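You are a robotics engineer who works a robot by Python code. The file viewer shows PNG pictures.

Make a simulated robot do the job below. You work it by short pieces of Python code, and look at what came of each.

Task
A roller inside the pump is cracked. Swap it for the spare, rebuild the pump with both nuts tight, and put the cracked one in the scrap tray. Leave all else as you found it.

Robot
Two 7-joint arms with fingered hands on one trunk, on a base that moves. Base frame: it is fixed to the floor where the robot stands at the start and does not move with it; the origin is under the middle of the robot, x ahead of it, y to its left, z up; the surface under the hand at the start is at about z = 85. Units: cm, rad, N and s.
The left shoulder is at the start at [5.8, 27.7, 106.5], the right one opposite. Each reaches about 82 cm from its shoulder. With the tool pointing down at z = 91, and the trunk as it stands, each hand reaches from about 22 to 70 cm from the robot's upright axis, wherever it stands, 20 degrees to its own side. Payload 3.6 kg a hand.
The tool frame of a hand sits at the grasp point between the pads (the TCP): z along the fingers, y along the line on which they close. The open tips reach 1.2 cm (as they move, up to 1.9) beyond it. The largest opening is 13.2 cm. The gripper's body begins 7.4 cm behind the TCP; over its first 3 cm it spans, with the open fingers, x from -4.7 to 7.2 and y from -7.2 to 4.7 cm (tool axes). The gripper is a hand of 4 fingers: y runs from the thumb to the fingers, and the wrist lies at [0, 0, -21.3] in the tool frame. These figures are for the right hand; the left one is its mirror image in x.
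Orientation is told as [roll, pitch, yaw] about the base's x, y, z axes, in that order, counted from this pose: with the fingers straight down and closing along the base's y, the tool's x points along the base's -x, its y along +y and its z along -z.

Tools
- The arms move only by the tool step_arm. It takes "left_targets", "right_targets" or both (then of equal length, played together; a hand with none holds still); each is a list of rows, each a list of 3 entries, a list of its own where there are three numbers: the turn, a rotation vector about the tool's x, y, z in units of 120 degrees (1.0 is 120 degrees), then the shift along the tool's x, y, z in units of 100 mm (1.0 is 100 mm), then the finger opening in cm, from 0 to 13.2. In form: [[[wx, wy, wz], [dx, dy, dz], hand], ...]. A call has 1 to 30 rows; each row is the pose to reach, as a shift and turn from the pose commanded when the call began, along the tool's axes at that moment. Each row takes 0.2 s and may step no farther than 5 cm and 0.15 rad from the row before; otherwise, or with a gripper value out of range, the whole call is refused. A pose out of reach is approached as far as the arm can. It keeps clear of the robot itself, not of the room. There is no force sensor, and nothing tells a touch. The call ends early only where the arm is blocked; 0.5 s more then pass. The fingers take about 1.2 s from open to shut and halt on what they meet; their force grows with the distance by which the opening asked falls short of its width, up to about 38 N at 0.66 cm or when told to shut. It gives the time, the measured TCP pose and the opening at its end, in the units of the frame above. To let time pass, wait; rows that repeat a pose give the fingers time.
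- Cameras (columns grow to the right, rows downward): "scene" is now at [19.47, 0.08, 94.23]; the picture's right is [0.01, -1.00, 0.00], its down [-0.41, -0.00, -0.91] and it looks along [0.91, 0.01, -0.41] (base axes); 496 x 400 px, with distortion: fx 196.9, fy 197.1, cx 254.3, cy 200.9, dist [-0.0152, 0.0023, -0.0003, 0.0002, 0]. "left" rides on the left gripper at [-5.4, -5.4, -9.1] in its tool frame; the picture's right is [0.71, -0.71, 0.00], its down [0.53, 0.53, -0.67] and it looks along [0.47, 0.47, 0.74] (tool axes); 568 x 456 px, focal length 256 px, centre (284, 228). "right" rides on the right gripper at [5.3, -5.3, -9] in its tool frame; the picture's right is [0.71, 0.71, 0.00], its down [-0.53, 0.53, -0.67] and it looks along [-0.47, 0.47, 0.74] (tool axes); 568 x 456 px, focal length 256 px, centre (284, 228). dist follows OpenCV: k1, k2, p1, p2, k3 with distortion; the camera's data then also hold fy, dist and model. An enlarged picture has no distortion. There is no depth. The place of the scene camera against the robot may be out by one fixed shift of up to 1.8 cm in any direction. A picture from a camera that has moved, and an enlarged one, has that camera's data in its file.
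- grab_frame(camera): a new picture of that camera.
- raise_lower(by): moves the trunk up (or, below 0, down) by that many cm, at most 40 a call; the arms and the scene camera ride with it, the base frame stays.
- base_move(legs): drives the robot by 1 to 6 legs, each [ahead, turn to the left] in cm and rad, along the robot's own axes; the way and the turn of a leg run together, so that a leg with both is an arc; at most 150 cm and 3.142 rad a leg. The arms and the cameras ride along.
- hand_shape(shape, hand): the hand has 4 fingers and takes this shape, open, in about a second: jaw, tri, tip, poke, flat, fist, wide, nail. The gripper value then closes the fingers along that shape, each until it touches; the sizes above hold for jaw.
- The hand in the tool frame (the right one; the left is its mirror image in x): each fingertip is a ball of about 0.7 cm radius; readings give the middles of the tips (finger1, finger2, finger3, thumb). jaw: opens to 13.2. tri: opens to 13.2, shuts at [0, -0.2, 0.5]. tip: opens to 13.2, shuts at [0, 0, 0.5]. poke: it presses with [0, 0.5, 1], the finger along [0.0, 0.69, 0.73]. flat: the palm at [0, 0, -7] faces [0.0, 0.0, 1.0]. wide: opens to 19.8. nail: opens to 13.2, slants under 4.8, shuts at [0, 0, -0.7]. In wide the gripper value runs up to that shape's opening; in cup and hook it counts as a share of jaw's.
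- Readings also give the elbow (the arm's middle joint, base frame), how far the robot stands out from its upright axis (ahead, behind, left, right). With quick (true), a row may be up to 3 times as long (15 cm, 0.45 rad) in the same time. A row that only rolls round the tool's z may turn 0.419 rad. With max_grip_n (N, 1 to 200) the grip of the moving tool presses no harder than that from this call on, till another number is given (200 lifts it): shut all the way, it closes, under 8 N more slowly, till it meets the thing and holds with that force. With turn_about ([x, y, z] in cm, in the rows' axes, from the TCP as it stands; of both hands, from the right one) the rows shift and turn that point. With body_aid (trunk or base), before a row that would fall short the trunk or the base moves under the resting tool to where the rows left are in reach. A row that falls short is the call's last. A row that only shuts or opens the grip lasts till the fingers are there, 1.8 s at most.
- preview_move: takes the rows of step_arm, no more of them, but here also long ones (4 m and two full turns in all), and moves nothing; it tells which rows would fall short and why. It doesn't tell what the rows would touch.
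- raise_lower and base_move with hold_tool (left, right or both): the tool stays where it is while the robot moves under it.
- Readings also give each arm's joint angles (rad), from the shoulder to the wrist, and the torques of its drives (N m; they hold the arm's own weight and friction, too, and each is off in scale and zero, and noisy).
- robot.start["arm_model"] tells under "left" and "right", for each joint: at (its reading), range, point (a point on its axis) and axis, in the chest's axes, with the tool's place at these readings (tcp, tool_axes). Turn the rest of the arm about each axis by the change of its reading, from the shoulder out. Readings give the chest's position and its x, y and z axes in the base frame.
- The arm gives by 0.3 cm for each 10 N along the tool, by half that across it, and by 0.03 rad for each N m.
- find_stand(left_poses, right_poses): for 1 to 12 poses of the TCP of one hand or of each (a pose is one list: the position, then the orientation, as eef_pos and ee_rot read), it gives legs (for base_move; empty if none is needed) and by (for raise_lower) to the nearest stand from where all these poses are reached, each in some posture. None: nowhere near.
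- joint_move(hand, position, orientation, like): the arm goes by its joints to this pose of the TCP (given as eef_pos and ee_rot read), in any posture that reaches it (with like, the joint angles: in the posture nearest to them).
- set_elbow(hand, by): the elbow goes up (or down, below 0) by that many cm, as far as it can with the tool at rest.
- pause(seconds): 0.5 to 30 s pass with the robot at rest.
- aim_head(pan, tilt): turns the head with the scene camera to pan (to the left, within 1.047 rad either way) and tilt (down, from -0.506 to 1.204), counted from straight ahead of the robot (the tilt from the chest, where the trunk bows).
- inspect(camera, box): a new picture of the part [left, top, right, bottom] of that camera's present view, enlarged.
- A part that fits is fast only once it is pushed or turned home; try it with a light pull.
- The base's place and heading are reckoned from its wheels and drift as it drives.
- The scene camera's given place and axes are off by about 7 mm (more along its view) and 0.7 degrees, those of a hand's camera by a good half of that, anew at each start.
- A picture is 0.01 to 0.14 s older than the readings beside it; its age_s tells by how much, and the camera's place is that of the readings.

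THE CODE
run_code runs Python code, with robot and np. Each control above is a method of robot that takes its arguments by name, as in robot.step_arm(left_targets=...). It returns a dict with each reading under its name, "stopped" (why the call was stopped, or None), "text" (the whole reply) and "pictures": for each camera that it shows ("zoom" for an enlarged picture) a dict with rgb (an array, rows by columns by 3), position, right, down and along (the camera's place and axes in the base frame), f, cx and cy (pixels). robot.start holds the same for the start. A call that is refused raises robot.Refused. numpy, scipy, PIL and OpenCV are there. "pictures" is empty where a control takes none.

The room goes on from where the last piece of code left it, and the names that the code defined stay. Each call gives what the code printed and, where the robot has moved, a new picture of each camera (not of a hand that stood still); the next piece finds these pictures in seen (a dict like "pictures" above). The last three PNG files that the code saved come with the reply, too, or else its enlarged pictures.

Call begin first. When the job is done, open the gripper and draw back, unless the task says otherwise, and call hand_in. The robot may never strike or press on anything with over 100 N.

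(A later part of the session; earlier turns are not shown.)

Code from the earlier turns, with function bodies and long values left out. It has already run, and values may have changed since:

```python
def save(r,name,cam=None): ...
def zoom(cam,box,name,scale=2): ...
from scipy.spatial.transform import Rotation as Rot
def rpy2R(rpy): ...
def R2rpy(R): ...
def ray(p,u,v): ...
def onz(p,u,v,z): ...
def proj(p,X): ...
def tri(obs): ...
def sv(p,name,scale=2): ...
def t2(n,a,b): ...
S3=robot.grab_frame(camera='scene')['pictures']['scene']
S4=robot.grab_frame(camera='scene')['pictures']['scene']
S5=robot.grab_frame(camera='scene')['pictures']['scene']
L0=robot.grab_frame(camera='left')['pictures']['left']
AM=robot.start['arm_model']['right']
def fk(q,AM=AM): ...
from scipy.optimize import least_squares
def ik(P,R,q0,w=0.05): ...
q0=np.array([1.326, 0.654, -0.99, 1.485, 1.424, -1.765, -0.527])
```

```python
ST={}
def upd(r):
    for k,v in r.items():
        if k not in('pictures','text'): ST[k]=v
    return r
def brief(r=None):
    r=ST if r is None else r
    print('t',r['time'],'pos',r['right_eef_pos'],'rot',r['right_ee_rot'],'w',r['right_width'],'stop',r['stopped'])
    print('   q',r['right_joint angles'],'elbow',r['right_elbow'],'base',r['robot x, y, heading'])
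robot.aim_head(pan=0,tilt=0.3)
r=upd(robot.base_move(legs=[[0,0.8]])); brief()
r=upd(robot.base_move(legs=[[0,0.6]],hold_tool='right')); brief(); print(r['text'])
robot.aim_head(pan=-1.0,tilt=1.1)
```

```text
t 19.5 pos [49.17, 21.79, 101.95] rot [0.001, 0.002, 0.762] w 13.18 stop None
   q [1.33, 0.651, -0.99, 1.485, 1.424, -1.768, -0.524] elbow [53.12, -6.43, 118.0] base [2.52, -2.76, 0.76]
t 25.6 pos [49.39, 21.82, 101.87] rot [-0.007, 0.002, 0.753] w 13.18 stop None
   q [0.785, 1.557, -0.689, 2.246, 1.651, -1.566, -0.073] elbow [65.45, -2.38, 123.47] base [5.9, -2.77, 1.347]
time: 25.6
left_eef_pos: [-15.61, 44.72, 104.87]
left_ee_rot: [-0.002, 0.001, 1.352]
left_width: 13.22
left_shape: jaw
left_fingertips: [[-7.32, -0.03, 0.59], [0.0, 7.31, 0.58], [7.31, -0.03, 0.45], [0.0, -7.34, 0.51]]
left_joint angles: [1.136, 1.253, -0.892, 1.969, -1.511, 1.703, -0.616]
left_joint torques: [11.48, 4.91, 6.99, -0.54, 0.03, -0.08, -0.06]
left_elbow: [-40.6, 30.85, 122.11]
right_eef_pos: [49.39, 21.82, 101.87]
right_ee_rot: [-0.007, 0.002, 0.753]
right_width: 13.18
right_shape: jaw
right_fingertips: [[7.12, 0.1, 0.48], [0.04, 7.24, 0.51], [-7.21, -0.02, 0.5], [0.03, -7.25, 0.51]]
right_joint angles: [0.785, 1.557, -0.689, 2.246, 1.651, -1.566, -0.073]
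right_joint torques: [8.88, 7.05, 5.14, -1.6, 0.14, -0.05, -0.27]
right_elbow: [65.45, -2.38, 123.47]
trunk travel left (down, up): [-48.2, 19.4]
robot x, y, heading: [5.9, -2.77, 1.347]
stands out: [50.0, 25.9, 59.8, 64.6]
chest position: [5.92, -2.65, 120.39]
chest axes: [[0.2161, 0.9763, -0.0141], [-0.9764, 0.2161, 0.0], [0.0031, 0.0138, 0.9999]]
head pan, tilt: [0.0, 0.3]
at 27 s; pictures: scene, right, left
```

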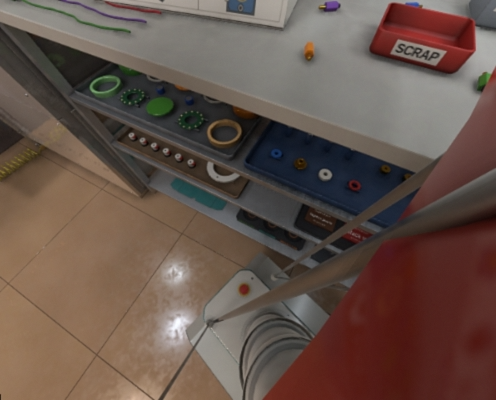

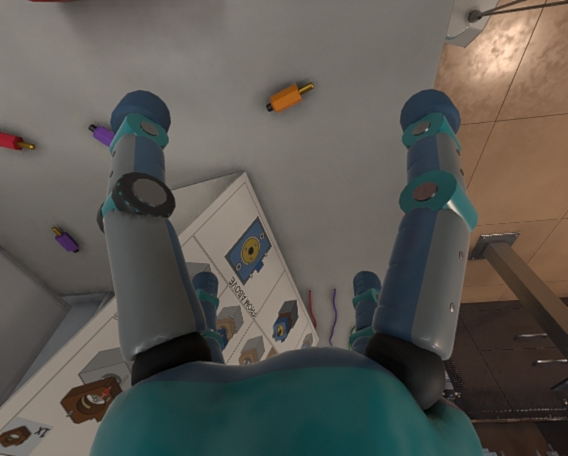

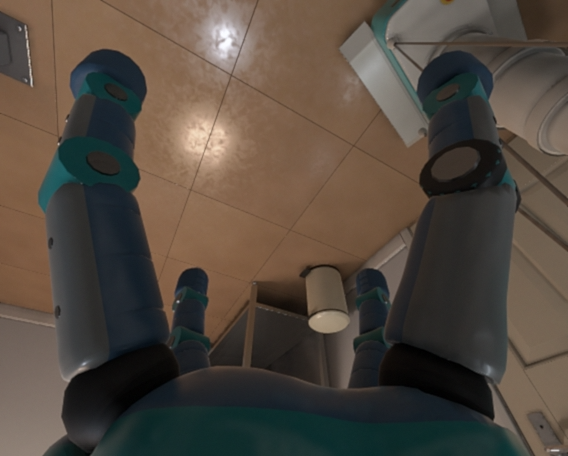

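```python
r=upd(robot.base_move(legs=[[0,0.25],[-12,0],[0,-0.25]])); brief(); print(r['text'])
robot.aim_head(pan=-1.047,tilt=0.2)
```

```text
t 30.5 pos [49.14, 9.71, 101.88] rot [-0.007, 0.005, 0.752] w 13.19 stop None
   q [0.784, 1.557, -0.689, 2.246, 1.653, -1.566, -0.075] elbow [64.79, -14.25, 123.38] base [5.58, -15.21, 1.35]
time: 30.5
left_eef_pos: [-15.83, 32.83, 104.66]
left_ee_rot: [-0.002, 0.003, 1.352]
left_width: 13.22
left_shape: jaw
left_fingertips: [[-7.32, -0.03, 0.59], [0.0, 7.31, 0.58], [7.31, -0.03, 0.45], [0.0, -7.34, 0.51]]
left_joint angles: [1.136, 1.251, -0.89, 1.965, -1.511, 1.705, -0.618]
left_joint torques: [11.81, 4.04, 6.63, -0.92, -0.06, -0.02, -0.03]
left_elbow: [-41.06, 18.96, 122.05]
right_eef_pos: [49.14, 9.71, 101.88]
right_ee_rot: [-0.007, 0.005, 0.752]
right_width: 13.19
right_shape: jaw
right_fingertips: [[7.12, 0.1, 0.48], [0.04, 7.24, 0.51], [-7.21, -0.02, 0.5], [0.03, -7.25, 0.51]]
right_joint angles: [0.784, 1.557, -0.689, 2.246, 1.653, -1.566, -0.075]
right_joint torques: [8.17, 7.0, 5.06, -1.57, 0.14, -0.11, -0.29]
right_elbow: [64.79, -14.25, 123.38]
trunk travel left (down, up): [-48.2, 19.4]
robot x, y, heading: [5.58, -15.21, 1.35]
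stands out: [50.1, 25.2, 59.7, 64.6]
chest position: [5.69, -14.43, 120.51]
chest axes: [[0.2179, 0.9759, -0.0147], [-0.976, 0.218, 0.0], [0.0032, 0.0143, 0.9999]]
head pan, tilt: [-0.801, 1.1]
at 32 s; pictures: scene, right, left
```

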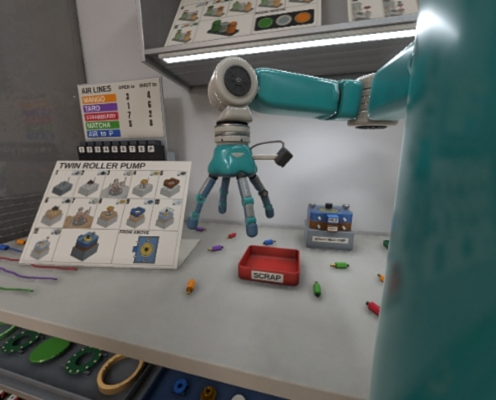

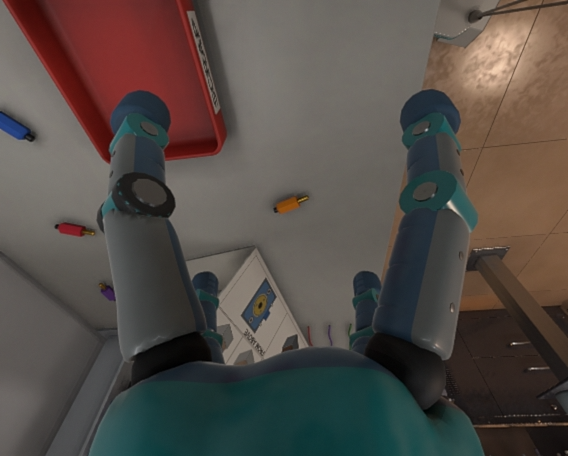

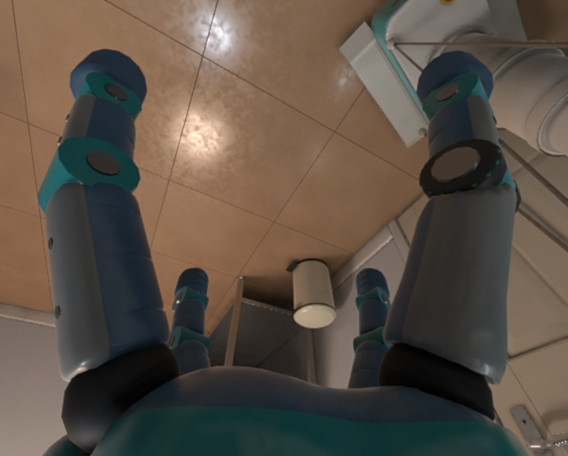

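```python
S=seen['scene']
print('pred knob',proj(S,[84.758,-6.513,98.986]),'scrapFL',proj(S,[56.28,12.78,89.6]))
pz=zoom('scene',[290,185,373,252],'a.png')
print(proj(pz,[[84.758,-6.513,98.986],[84.762,-1.363,98.986],[84.744,-11.662,98.985]])*2)
def meas():
    return np.array(ST['right_eef_pos'],float), rpy2R(ST['right_ee_rot'])
CMD={'P':meas()[0],'R':meas()[1],'w':13.2}
def rows_for(way,P0,Rm0,w0,dstep=3.0,astep=0.12):
    rows=[];Pp,Rp,wp=P0,Rm0,w0
    for (P,R,w) in way:
        rv=Rot.from_matrix(Rp.T@R).as_rotvec()
        pure=np.linalg.norm(rv[:2])<1e-4 and np.linalg.norm(P-Pp)<1e-4
        n=max(1,int(np.ceil(np.linalg.norm(P-Pp)/dstep-1e-6)),int(np.ceil(np.linalg.norm(rv)/(astep if pure else min(astep,0.14))-1e-6)))
        for i in range(1,n+1):
            Pi=Pp+(P-Pp)*i/n;Ri=Rp@Rot.from_rotvec(rv*i/n).as_matrix()
            rows.append((Pi,Ri,w))
        Pp,Rp,wp=P,R,w
    return rows
def torel(ch):
    return [[(Rot.from_matrix(CMD['R'].T@R).as_rotvec()/(2*np.pi/3)).tolist(),(CMD['R'].T@(P-CMD['P'])/10).tolist(),float(w)] for P,R,w in ch]
def play(rows,**kw):
    r=None
    while rows:
        n=0
        while n<min(30,len(rows)) and Rot.from_matrix(CMD['R'].T@rows[n][1]).magnitude()<3.0: n+=1
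        ch,rows=rows[:n],rows[n:]
        r=upd(robot.step_arm(right_targets=torel(ch),**kw))
        CMD['P'],CMD['R'],CMD['w']=ch[-1]
        if r['stopped'] or 'short' in r['text']:
            print('!!',r['stopped'],[l for l in r['text'].split('\n') if 'short' in l or 'block' in l])
            CMD['P'],CMD['R']=meas()
            raise RuntimeError('stopped')
    return r
def go(P=None,yaw=None,w=None,R=None,d=None,dstep=3.0,astep=0.12,hold=0,**kw):
    P=CMD['P'].copy() if P is None else np.array(P,float)
    if d is not None: P=P+np.array(d,float)
    if R is None: R=CMD['R'] if yaw is None else rpy2R([0,0,yaw])
    w=CMD['w'] if w is None else w
    rows=rows_for([(P,R,w)],CMD['P'],CMD['R'],CMD['w'],dstep,astep)
    rows+= [rows[-1]]*hold
    return play(rows,**kw)
def err():
    P,R=meas(); return P-CMD['P'], Rot.from_matrix(R@CMD['R'].T).as_rotvec()
r=go([55,5,106],yaw=0.4); brief(); print(err()); print(r['text']); print(r['pictures'].keys())
```

```text
pred knob [[323.272 204.562]] scrapFL [[234.412 265.26 ]]
[[396.34  229.977]
 [204.552 217.904]
 [597.452 242.751]]
t 33.9 pos [55.01, 5.18, 105.98] rot [0.0, 0.003, 0.402] w 13.19 stop None
   q [0.658, 1.946, -0.628, 2.231, 1.88, -1.377, -0.031] elbow [62.58, -22.42, 132.14] base [5.57, -15.22, 1.35]
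(array([ 0.01,  0.18, -0.02]), array([-0.001,  0.003,  0.002]))
time: 33.9
left_eef_pos: [-15.92, 32.86, 104.64]
left_ee_rot: [-0.002, 0.001, 1.352]
left_width: 13.22
left_shape: jaw
left_fingertips: [[-7.32, -0.03, 0.59], [0.0, 7.31, 0.58], [7.31, -0.03, 0.45], [0.0, -7.34, 0.51]]
left_joint angles: [1.134, 1.251, -0.892, 1.965, -1.513, 1.705, -0.618]
left_joint torques: [11.94, 4.5, 6.7, -0.82, -0.07, -0.05, -0.01]
left_elbow: [-41.13, 19.03, 121.94]
right_eef_pos: [55.01, 5.18, 105.98]
right_ee_rot: [0.0, 0.003, 0.402]
right_width: 13.19
right_shape: jaw
right_fingertips: [[7.12, 0.1, 0.48], [0.04, 7.24, 0.51], [-7.21, -0.02, 0.5], [0.03, -7.25, 0.51]]
right_joint angles: [0.658, 1.946, -0.628, 2.231, 1.88, -1.377, -0.031]
right_joint torques: [6.08, 8.32, 4.8, -2.7, 0.08, 0.0, -0.22]
right_elbow: [62.58, -22.42, 132.14]
right joints allow a turn about the tool's z of: [2.967, -2.967]
trunk travel left (down, up): [-48.2, 19.4]
robot x, y, heading: [5.57, -15.22, 1.35]
stands out: [50.0, 26.0, 59.8, 65.0]
chest position: [5.63, -14.56, 120.42]
chest axes: [[0.2181, 0.9758, -0.0139], [-0.9759, 0.2181, 0.0], [0.003, 0.0135, 0.9999]]
head pan, tilt: [-1.045, 0.202]
dict_keys([])
at 34 s; pictures: scene, right, a.png
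```

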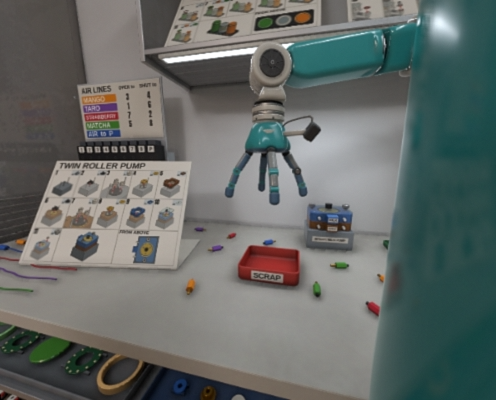

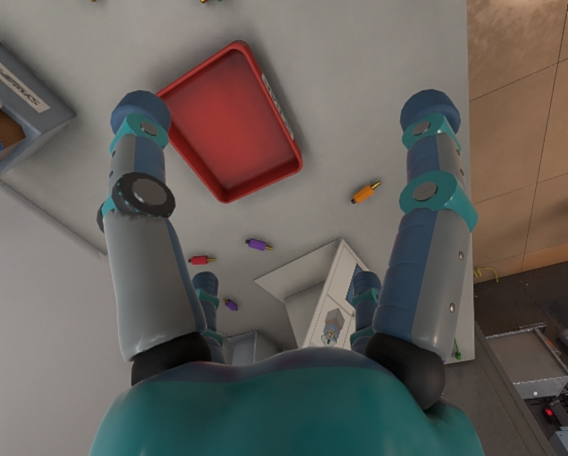

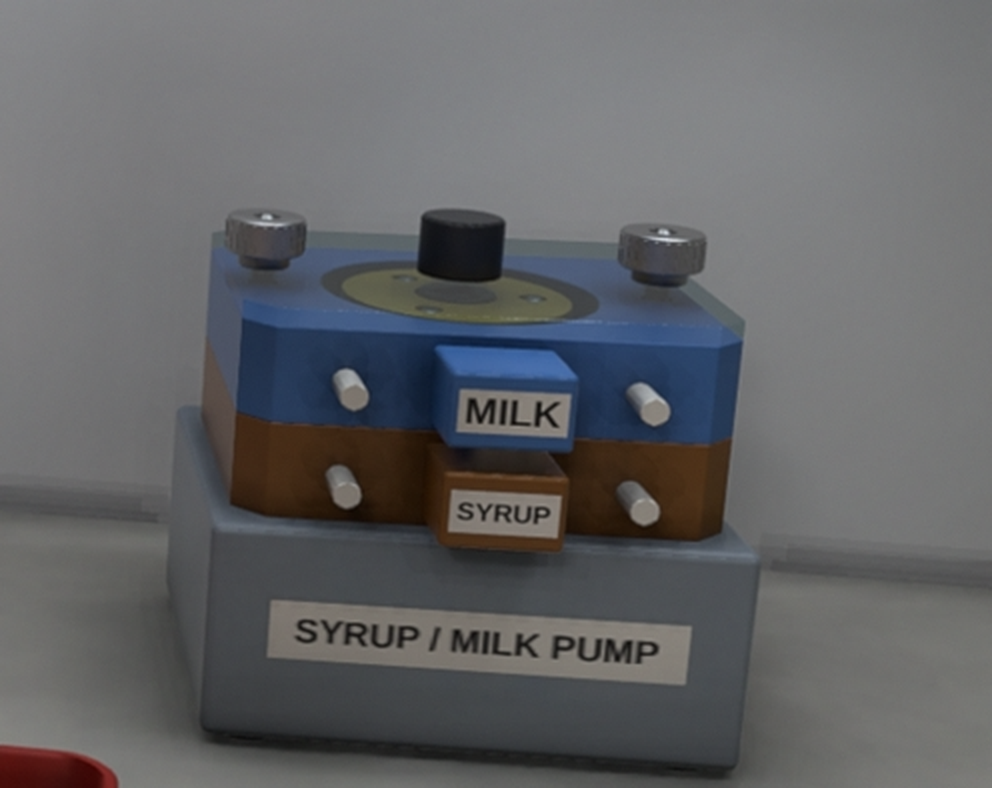

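```python
r=upd(robot.set_elbow(hand='right',by=-8)); brief()
r=go([66,-5,106],yaw=-0.2); brief(); print(err())
r=go([75,-8.5,105],yaw=-0.7); brief(); print(err())
```

```text
t 36.4 pos [54.93, 5.24, 106.07] rot [-0.001, 0.003, 0.402] w 13.19 stop None
   q [0.848, 1.944, -0.808, 2.234, 1.876, -1.393, -0.03] elbow [62.85, -22.17, 131.89] base [5.58, -15.21, 1.35]
t 37.9 pos [65.91, -4.93, 105.91] rot [0.0, 0.004, -0.201] w 13.19 stop None
   q [0.749, 2.358, -1.127, 2.093, 2.075, -1.114, -0.084] elbow [56.0, -29.57, 138.67] base [5.58, -15.21, 1.35]
(array([-0.09,  0.07, -0.09]), array([ 0.001,  0.004, -0.001]))
t 39.3 pos [74.9, -8.52, 105.02] rot [-0.001, 0.0, -0.702] w 13.19 stop None
   q [0.681, 2.306, -1.244, 1.777, 2.169, -1.107, 0.079] elbow [57.53, -28.65, 137.79] base [5.58, -15.21, 1.35]
(array([-0.1 , -0.02,  0.02]), array([-0.001,  0.001, -0.002]))
at 39 s; pictures: scene, right
```

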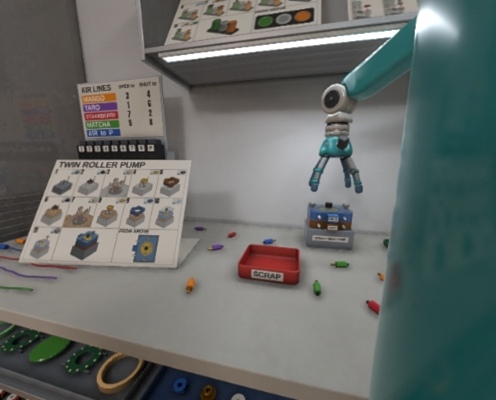

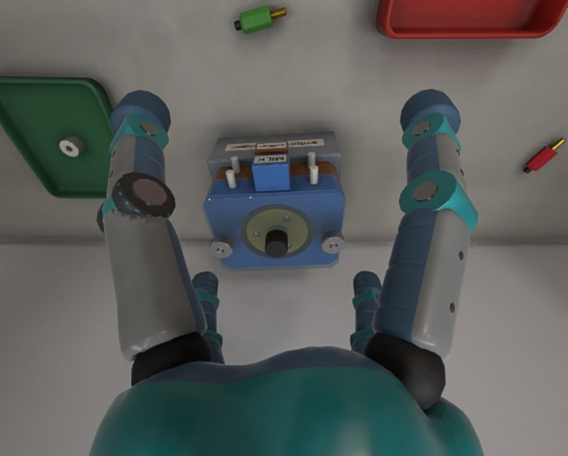

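```python
r=upd(robot.raise_lower(by=-8,hold_tool='right')); brief(); print(err())
r=upd(robot.set_elbow(hand='right',by=-5)); brief(); print(err()); print(r['text'])
A1=zoom('right',[185,120,365,280],'a.png')
print({k:v for k,v in A1.items() if k!='rgb'},A1['rgb'].shape)
A2=zoom('right',[230,195,325,271],'b.png')
```

```text
t 41.2 pos [74.78, -8.49, 105.21] rot [-0.001, -0.002, -0.701] w 13.19 stop None
   q [0.747, 2.403, -1.117, 1.7, 2.234, -1.333, 0.033] elbow [55.45, -29.64, 131.73] base [5.58, -15.21, 1.35]
(array([-0.22,  0.01,  0.21]), array([-0.002, -0.001, -0.001]))
t 42.6 pos [74.84, -8.55, 105.11] rot [-0.001, -0.002, -0.701] w 13.19 stop None
   q [1.23, 2.33, -1.347, 1.712, 2.005, -1.525, 0.155] elbow [57.14, -31.82, 126.68] base [5.58, -15.21, 1.35]
(array([-0.16, -0.05,  0.11]), array([-0.002, -0.001, -0.001]))
time: 42.6
left_eef_pos: [-15.8, 32.82, 96.65]
left_ee_rot: [-0.002, 0.003, 1.352]
left_width: 13.22
left_shape: jaw
left_fingertips: [[-7.32, -0.03, 0.59], [0.0, 7.31, 0.58], [7.31, -0.03, 0.45], [0.0, -7.34, 0.51]]
left_joint angles: [1.091, 1.234, -0.784, 1.986, -1.531, 1.768, -0.602]
left_joint torques: [12.05, 5.16, 6.65, -0.7, -0.09, -0.02, -0.01]
left_elbow: [-41.2, 19.62, 112.13]
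right_eef_pos: [74.84, -8.55, 105.11]
right_ee_rot: [-0.001, -0.002, -0.701]
right_width: 13.19
right_shape: jaw
right_fingertips: [[7.12, 0.1, 0.48], [0.04, 7.24, 0.51], [-7.21, -0.02, 0.5], [0.03, -7.25, 0.51]]
right_joint angles: [1.23, 2.33, -1.347, 1.712, 2.005, -1.525, 0.155]
right_joint torques: [1.77, 4.33, 5.54, -3.35, 0.12, 0.07, -0.35]
right_elbow: [57.14, -31.82, 126.68]
trunk travel left (down, up): [-39.9, 27.7]
robot x, y, heading: [5.58, -15.21, 1.35]
stands out: [50.0, 25.3, 60.0, 73.6]
chest position: [5.87, -13.86, 112.16]
chest axes: [[0.2178, 0.9752, -0.0392], [-0.9759, 0.218, 0.0001], [0.0087, 0.0383, 0.9992]]
head pan, tilt: [-1.045, 0.202]
{'position': array([ 67.36,  -8.89, 114.03]), 'right': array([-0.085,  0.996, -0.   ]), 'down': array([0.742, 0.064, 0.668]), 'along': array([ 0.665,  0.057, -0.744]), 'f': 728.4, 'cx': 309.6, 'cy': 307.8, 'age_s': 0.032} (456, 568, 3)
at 43 s; pictures: scene, left, a.png, b.png
```

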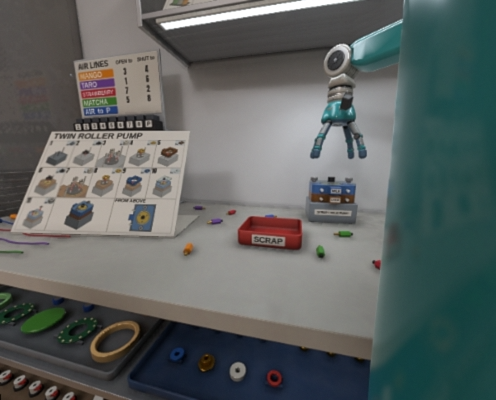

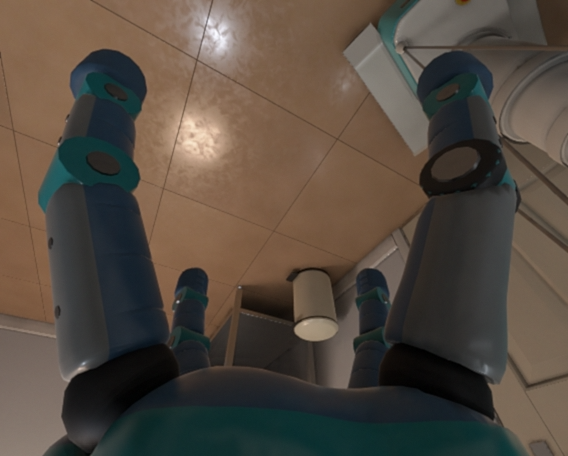

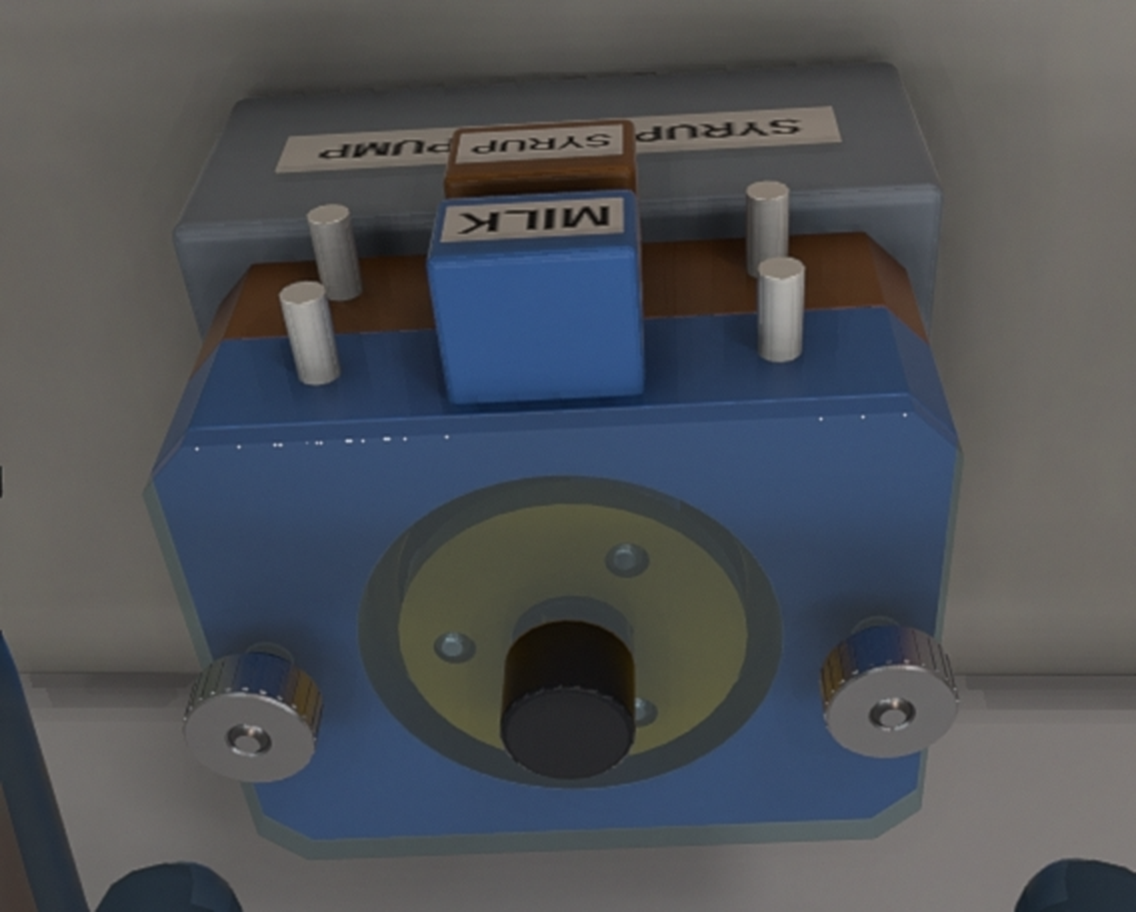

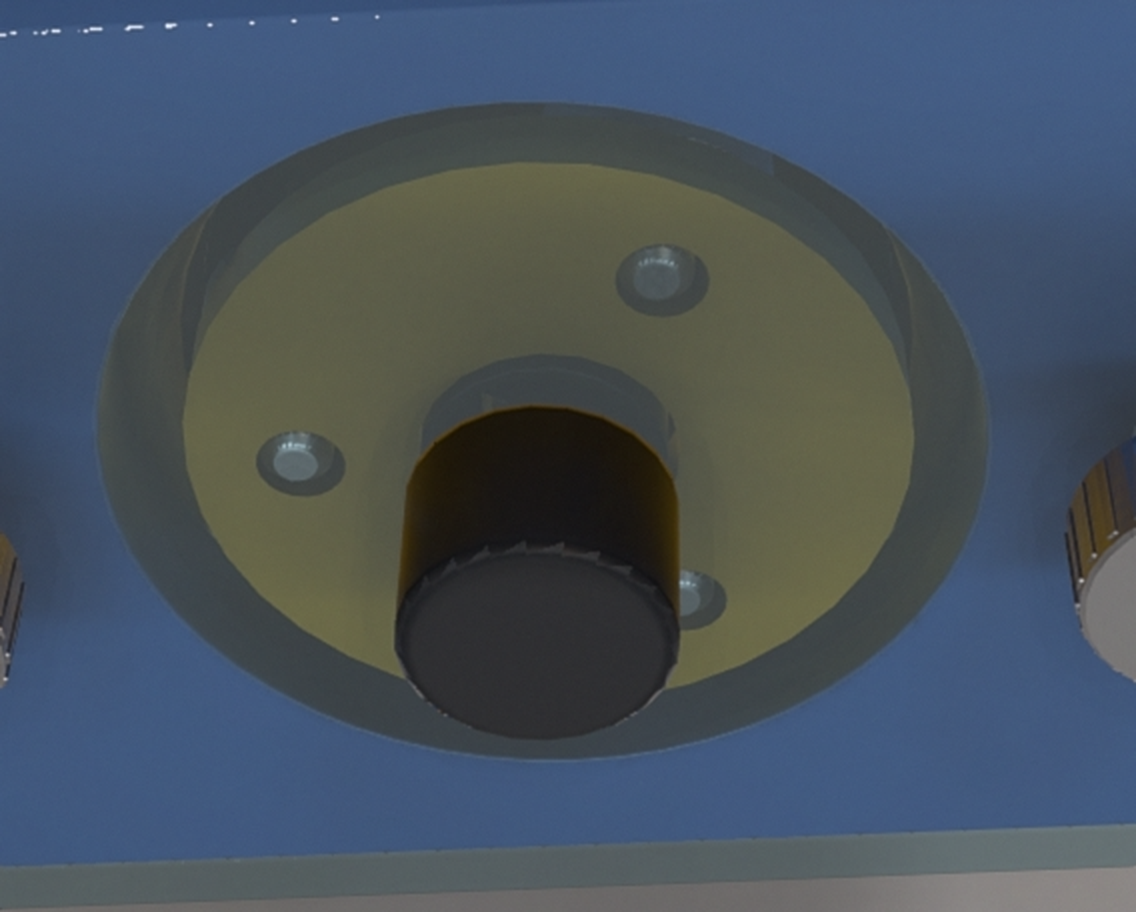

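```python
def snap(center,half,cam='right',maxz=6.0):
    # enlarged picture about a 3D point, half = half width in cm
    P,R=meas()
    if cam=='right':
        c=dict(position=P+R@np.array([5.3,-5.3,-9]),right=R@np.array([.7071,.7071,0]),down=R@np.array([-.526,.526,-.668]),along=R@np.array([-.4723,.4723,.744]),f=256,cx=284,cy=228);W,H=568,456
    else:
        c=robot.grab_frame(camera='scene')['pictures']['scene'];W,H=496,400
    uv=proj(c,center)[0]; dist=(np.array(center)-c['position'])@c['along']
    hw=min(W/2,max(W/2/maxz,half*c['f']/dist)); hh=hw*H/W
    u=np.clip(uv[0],hw,W-hw);v=np.clip(uv[1],hh,H-hh)
    r=robot.inspect(camera=cam,box=[int(round(b)) for b in (u-hw,v-hh,u+hw,v+hh)])
    p=dict(r['pictures']['zoom']);p['P']=P;p['R']=R;p['cam']=cam;p['tips']=np.array(ST['right_fingertips']);p['w']=ST['right_width']
    return p
def sheet(ims,name,cols=3,scale=1):
    ims=[i['rgb'] if isinstance(i,dict) else i for i in ims]
    h=max(i.shape[0] for i in ims);w=max(i.shape[1] for i in ims)
    rows=(len(ims)+cols-1)//cols
    out=np.zeros((rows*h,cols*w,3),np.uint8)
    for k,i in enumerate(ims): out[k//cols*h:k//cols*h+i.shape[0],k%cols*w:k%cols*w+i.shape[1]]=i
    sv(out,name,scale)
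A1['P'],A1['R']=meas()
K0=np.array([84.0,-8.2,97.5])
V=[snap(K0,8)]
for P,yaw in [([80,-8.3,104],-0.7),([83,-8.3,105],-0.7),([81,-11,104],0.0),([82.5,-14,104],0.7),([82.5,-9,106],0.8),([80,-5,104],-1.4),([82,-3,104],-2.1),([82.5,-8,106],-2.3),([78,-8.3,109],-0.7)]:
    go(P,yaw=yaw,hold=2); print(err(),ST['right_joint angles'],ST['right_elbow'])
    V.append(snap(K0,8))
sheet(V,'a.png',cols=4)
for p in V[:3]:
    print(p['R'].T@(p['position']-p['P']),p['R'].T@p['right'],p['R'].T@p['down'],p['R'].T@p['along'])
```

```text
(array([-0.23, -0.11,  0.17]), array([-0.002,  0.002, -0.001])) [1.208, 2.222, -1.386, 1.48, 1.998, -1.524, 0.016] [59.6, -29.13, 125.8]
(array([-0.29, -0.03,  0.09]), array([-0.004,  0.   , -0.001])) [1.201, 2.147, -1.363, 1.302, 1.983, -1.58, -0.072] [60.59, -27.38, 125.03]
(array([-0.08,  0.07, -0.03]), array([0.002, 0.   , 0.004])) [1.232, 2.26, -1.447, 1.45, 2.004, -1.513, -0.764] [59.18, -30.25, 126.06]
(array([-0.05, -0.08,  0.12]), array([0.002, 0.004, 0.001])) [1.321, 2.276, -1.534, 1.37, 1.977, -1.55, -1.559] [58.82, -30.98, 125.04]
(array([-0.2 ,  0.14, -0.02]), array([ 0.001, -0.003, -0.   ])) [1.325, 2.169, -1.419, 1.323, 1.936, -1.625, -1.557] [60.52, -28.13, 124.74]
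(array([-0.12,  0.1 ,  0.21]), array([ 0.002, -0.001, -0.003])) [1.197, 2.136, -1.333, 1.442, 1.977, -1.539, 0.778] [60.88, -27.08, 125.02]
(array([-0.16,  0.13, -0.03]), array([ 0.002, -0.002, -0.004])) [1.148, 2.042, -1.265, 1.311, 1.957, -1.567, 1.45] [62.16, -24.42, 124.29]
(array([-0.11,  0.02,  0.2 ]), array([ 0.003, -0.004, -0.002])) [1.127, 2.157, -1.281, 1.311, 2.0, -1.587, 1.538] [60.17, -27.24, 125.85]
(array([-0.25,  0.13,  0.08]), array([ 0.004, -0.   ,  0.005])) [1.278, 2.251, -1.272, 1.504, 1.969, -1.688, 0.075] [59.12, -30.07, 125.98]
[ 5.479 -5.093 -8.926] [ 0.708  0.706 -0.002] [-0.527  0.526 -0.667] [-0.471  0.473  0.745]
[ 5.533 -5.207 -8.894] [ 0.708  0.706 -0.001] [-0.525  0.526 -0.669] [-0.471  0.475  0.743]
[ 5.241 -5.316 -8.985] [ 0.707  0.707 -0.002] [-0.527  0.525 -0.668] [-0.471  0.473  0.744]
at 59 s; pictures: scene, right
```

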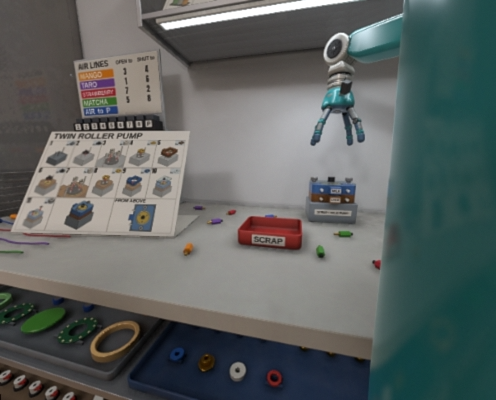

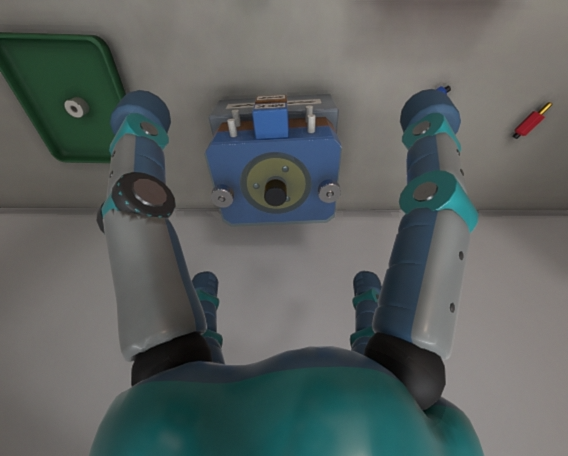

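View /workdir/runs/start0/a.png

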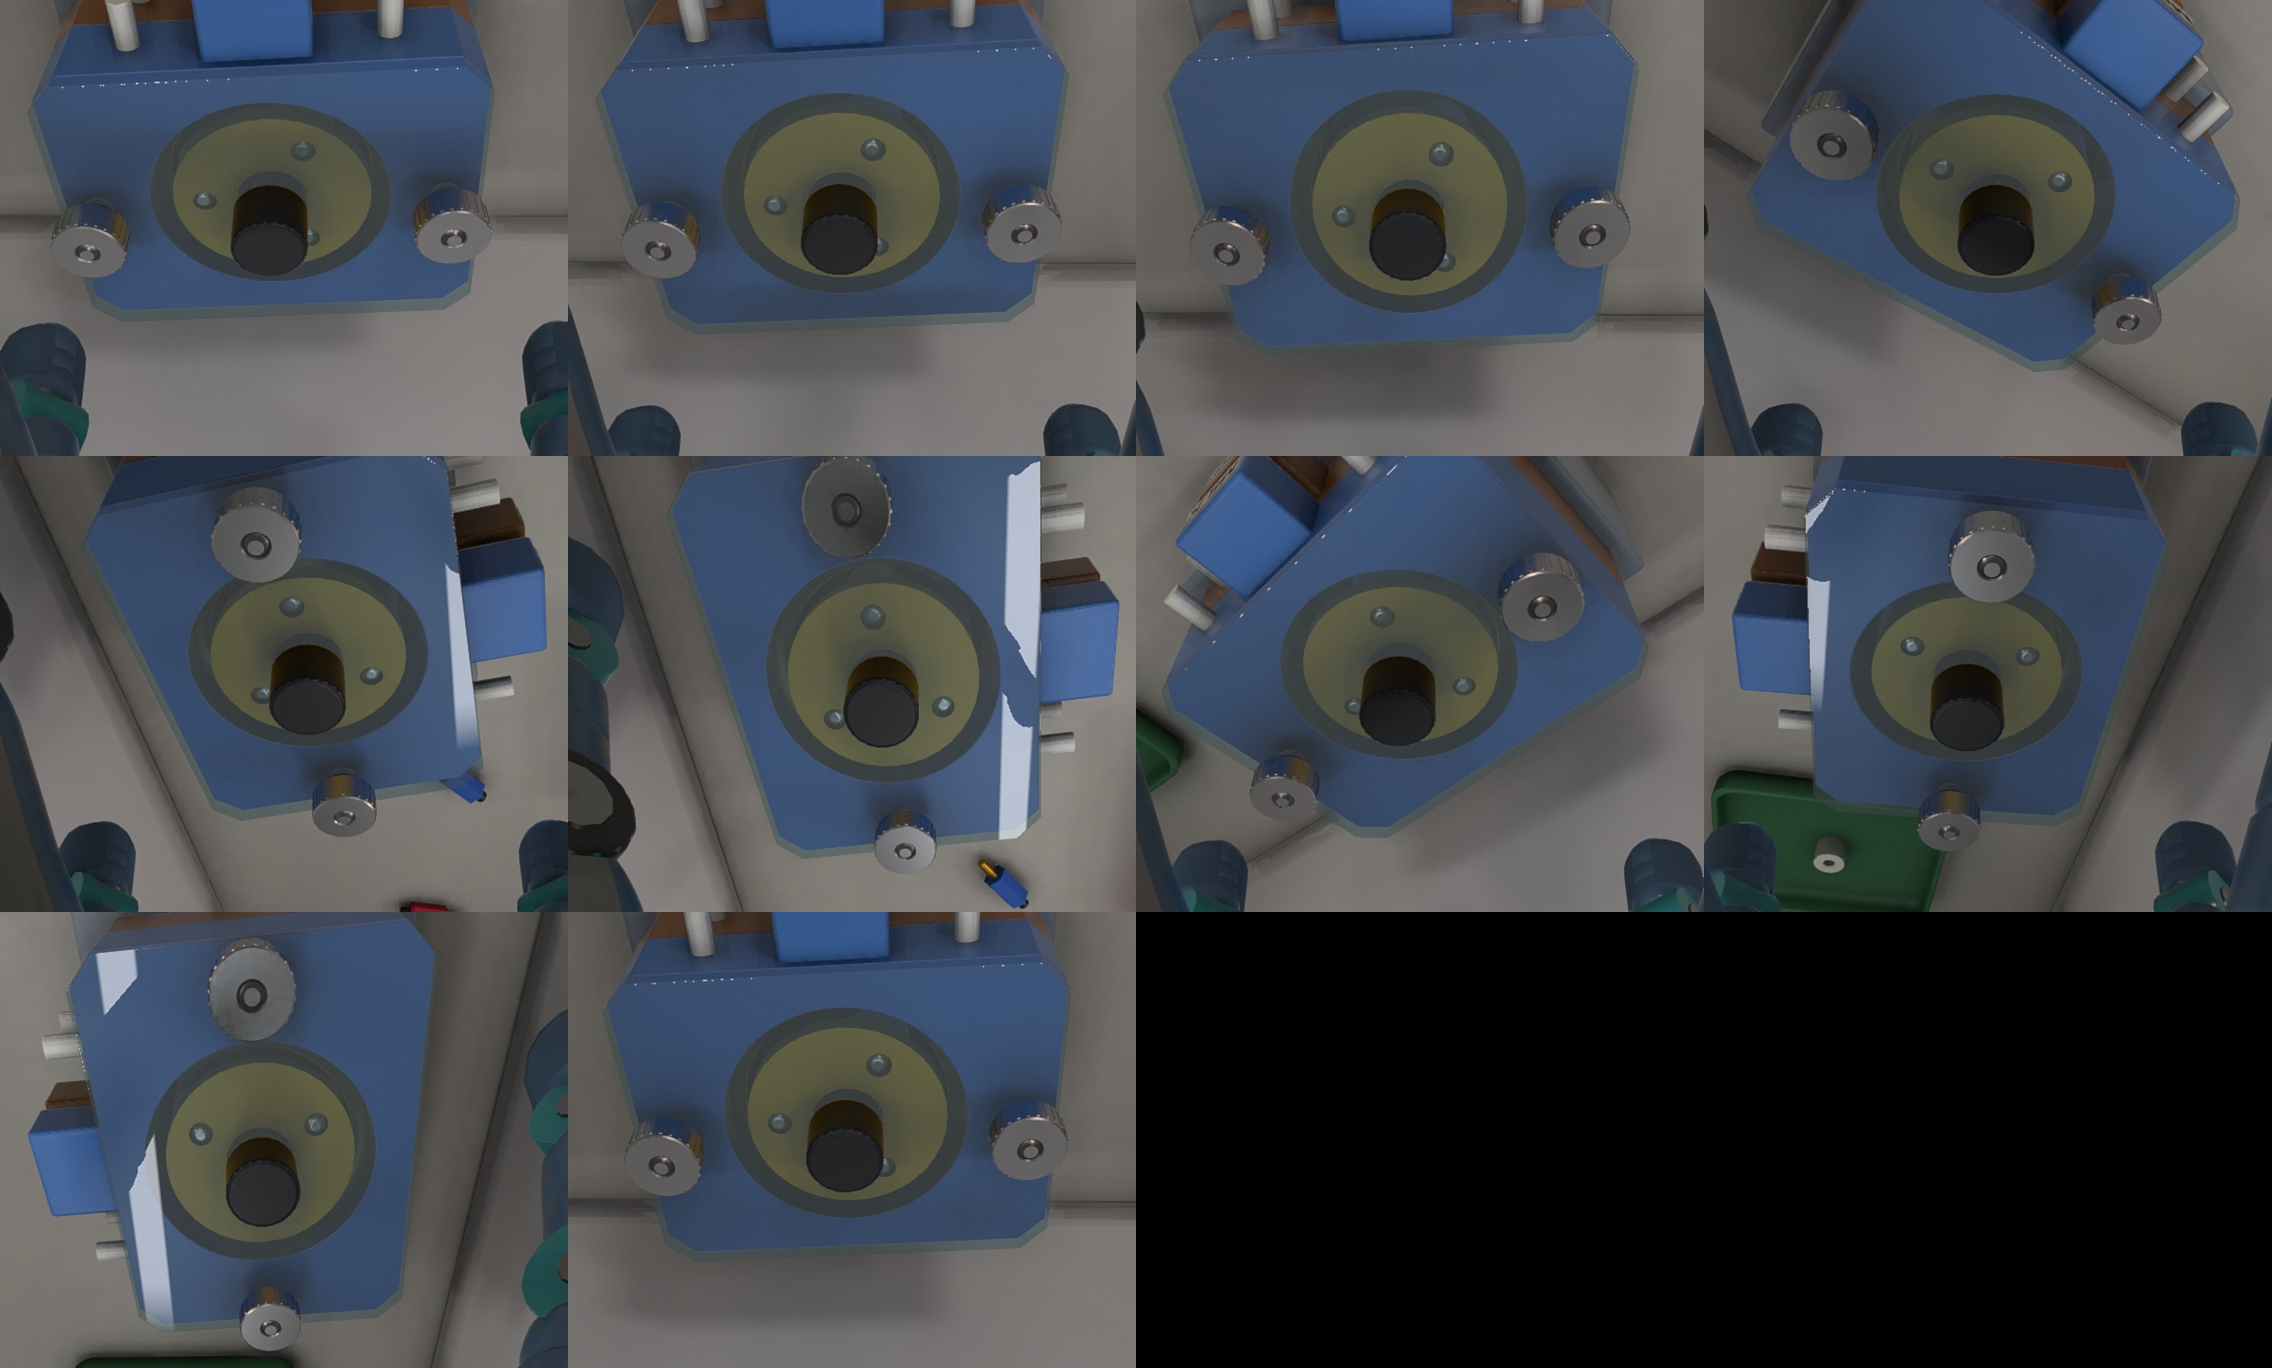

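```python
ann=[dict(sR=(87,254), sL=(454,240), pA=(302,151), pB=(203,201), kn=(269,245)),
dict(sR=(657,251), sL=(1024,235), pA=(872,150), pB=(775,205), kn=(839,243)),
dict(sR=(1225,255), sL=(1592,236), pA=(1440,155), pB=(1342,216), kn=(1407,247)),
dict(sR=(1831,146), sL=(2128,323), pA=(2060,182), pB=(1941,169), kn=(1996,244)),
dict(sR=(256,547), sL=(344,818), pA=(371,676), pB=(291,606), pC=(262,695), kn=(307,704)),
dict(sR=(846,510), sL=(906,852), pA=(943,706), pB=(873,617), pC=(835,719), kn=(881,713)),
dict(sR=(1282,800), sL=(1542,608), pA=(1382,617), pB=(1353,707), pC=(1464,686), kn=(1397,715)),
dict(sR=(1949,832), sL=(1992,567), pA=(1912,646), pC=(2028,657), kn=(1967,721)),
dict(sR=(270,1329), sL=(252,997), pA=(200,1135), pC=(316,1125), kn=(263,1192)),
dict(sR=(661,1167), sL=(1030,1151), pA=(878,1065), pB=(779,1124), kn=(845,1159))]
ann=[{k:(v[0]-568*(i%4),v[1]-456*(i//4)) for k,v in a.items()} for i,a in enumerate(ann)]
names=['sR','sL','pA','pB','pC','kn']
def camR(p):
    M=np.array([p['right'],p['down'],p['along']],float).T
    U,_,Vt=np.linalg.svd(M); return U@Vt
def withpose(p,pos,M):
    q=dict(p);q['position']=pos;q['right'],q['down'],q['along']=M.T;return q
def corr(p,x):
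    M=camR(p); return withpose(p,np.array(p['position'])+M@x[:3],M@Rot.from_rotvec(x[3:6]).as_matrix())
TC=np.mean([p['R'].T@(p['position']-p['P']) for p in V],0); print(TC,np.std([p['R'].T@(p['position']-p['P']) for p in V],0))
MC=Rot.from_matrix([p['R'].T@camR(p) for p in V]).mean().as_matrix(); print(MC.T)
def viaTCP(p): return withpose(p,p['P']+p['R']@TC,p['R']@MC)
X0=np.array([tri([(p,*a[n]) for p,a in zip(V,ann) if n in a])[0] for n in names]); print(X0)
for lab,VV in (('cam',V),('tcp',[viaTCP(p) for p in V])):
    def f(x):
        X=x[6:].reshape(-1,3);o=[]
        for p,a in zip(VV,ann):
            c=corr(p,x)
            for n,uv in a.items():
                Xn=X[names.index(n)];d=(Xn-c['position'])@c['along']
                o+=list((proj(c,Xn)[0]-uv)*d/c['f'])
        return np.r_[o,x[:3]*0.05/0.4,x[3:6]*0.05/0.008]
    s=least_squares(f,np.r_[np.zeros(6),X0.ravel()])
    print(lab,s.x[:6],'rms cm',np.sqrt(np.mean(s.fun[:-6]**2)));print(s.x[6:].reshape(-1,3))
    if lab=='cam': sc=s
print(sc.fun[:-6].reshape(-1,2).T)
```

```text
[ 5.374 -5.309 -8.925] [0.097 0.129 0.086]
[[ 0.708  0.707 -0.   ]
 [-0.526  0.526 -0.668]
 [-0.472  0.473  0.744]]
[[ 83.98  -13.213  99.039]
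 [ 82.619  -3.727  99.052]
 [ 81.559  -7.743  97.193]
 [ 83.597 -10.279  97.118]
 [ 84.742  -7.303  97.213]
 [ 83.307  -8.458  99.028]]
cam [-0.09  -0.88  -0.444  0.005 -0.001  0.011] rms cm 0.07153359394749721
[[ 84.008 -13.75   97.376]
 [ 82.647  -3.414  97.409]
 [ 81.436  -7.762  95.381]
 [ 83.598 -10.586  95.369]
 [ 84.944  -7.302  95.366]
 [ 83.334  -8.573  97.375]]
tcp [ 0.017 -0.46  -0.915  0.008 -0.006 -0.009] rms cm 0.0608695991186727
[[ 84.123 -13.824  97.94 ]
 [ 82.622  -3.46   97.852]
 [ 81.462  -7.875  95.854]
 [ 83.612 -10.702  95.988]
 [ 84.988  -7.31   95.861]
 [ 83.38   -8.635  97.88 ]]
[[-0.081 -0.064 -0.056 -0.051 -0.061 -0.097 -0.098 -0.094 -0.13  -0.094  0.146  0.159  0.147  0.142  0.15  -0.039 -0.021 -0.045 -0.057 -0.037  0.043  0.059
   0.039  0.041  0.027  0.05  -0.027 -0.076 -0.05  -0.064 -0.057 -0.044 -0.088 -0.045 -0.088 -0.029 -0.096 -0.057  0.15   0.147  0.151  0.121  0.156 -0.04
  -0.043 -0.029 -0.058 -0.047  0.05   0.057  0.055  0.03   0.044]
 [-0.063 -0.089 -0.052 -0.056 -0.026  0.076  0.066  0.066  0.094  0.068 -0.102 -0.096 -0.13  -0.081 -0.141  0.015  0.013  0.004  0.017  0.016  0.03   0.052
   0.039  0.06   0.051  0.052  0.023 -0.007  0.022 -0.009  0.008 -0.016 -0.032 -0.033 -0.05  -0.051 -0.049 -0.04  -0.019  0.021 -0.001 -0.053 -0.014  0.05
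   0.061  0.06   0.058  0.067  0.03   0.009  0.037  0.014  0.017]]
at 59 s; pictures: none, as the robot has not moved
```

```python
K0=np.array([83.35,-8.6,96.5])
go([82.5,-8.5,105],yaw=-0.7,hold=2)
RV=[]
for yaw in [-2.5,-2.0,-1.4,-0.7,0.0,0.6,1.1]:
    go(yaw=yaw,astep=0.3,hold=2); print(err(),ST['right_joint angles'])
    RV.append(snap(K0,8))
sheet(RV[:6],'a.png',cols=3)
sheet(RV[6:],'b.png',cols=1)
go(yaw=-0.7,astep=0.3,hold=2);
```

```text
(array([-0.13, -0.01,  0.17]), array([-0.001,  0.002, -0.001])) [1.152, 2.161, -1.337, 1.321, 2.005, -1.562, 1.731]
(array([-0.2 ,  0.18,  0.16]), array([-0.003,  0.001,  0.001])) [1.169, 2.162, -1.347, 1.328, 1.997, -1.564, 1.236]
(array([-0.33,  0.12, -0.01]), array([-0.001, -0.001,  0.006])) [1.269, 2.157, -1.415, 1.333, 1.963, -1.58, 0.644]
(array([-0.19,  0.13,  0.1 ]), array([-0.001, -0.   ,  0.002])) [1.283, 2.155, -1.426, 1.33, 1.957, -1.585, -0.056]
(array([-0.22,  0.  ,  0.03]), array([-0.002, -0.002,  0.003])) [1.299, 2.159, -1.435, 1.335, 1.95, -1.588, -0.752]
(array([-0.15,  0.12,  0.17]), array([0.001, 0.003, 0.007])) [1.367, 2.152, -1.473, 1.323, 1.932, -1.611, -1.36]
(array([-0.18,  0.12,  0.09]), array([ 0.002, -0.   ,  0.006])) [1.375, 2.155, -1.48, 1.33, 1.927, -1.606, -1.85]
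at 70 s; pictures: scene, right, a.png, b.png
```

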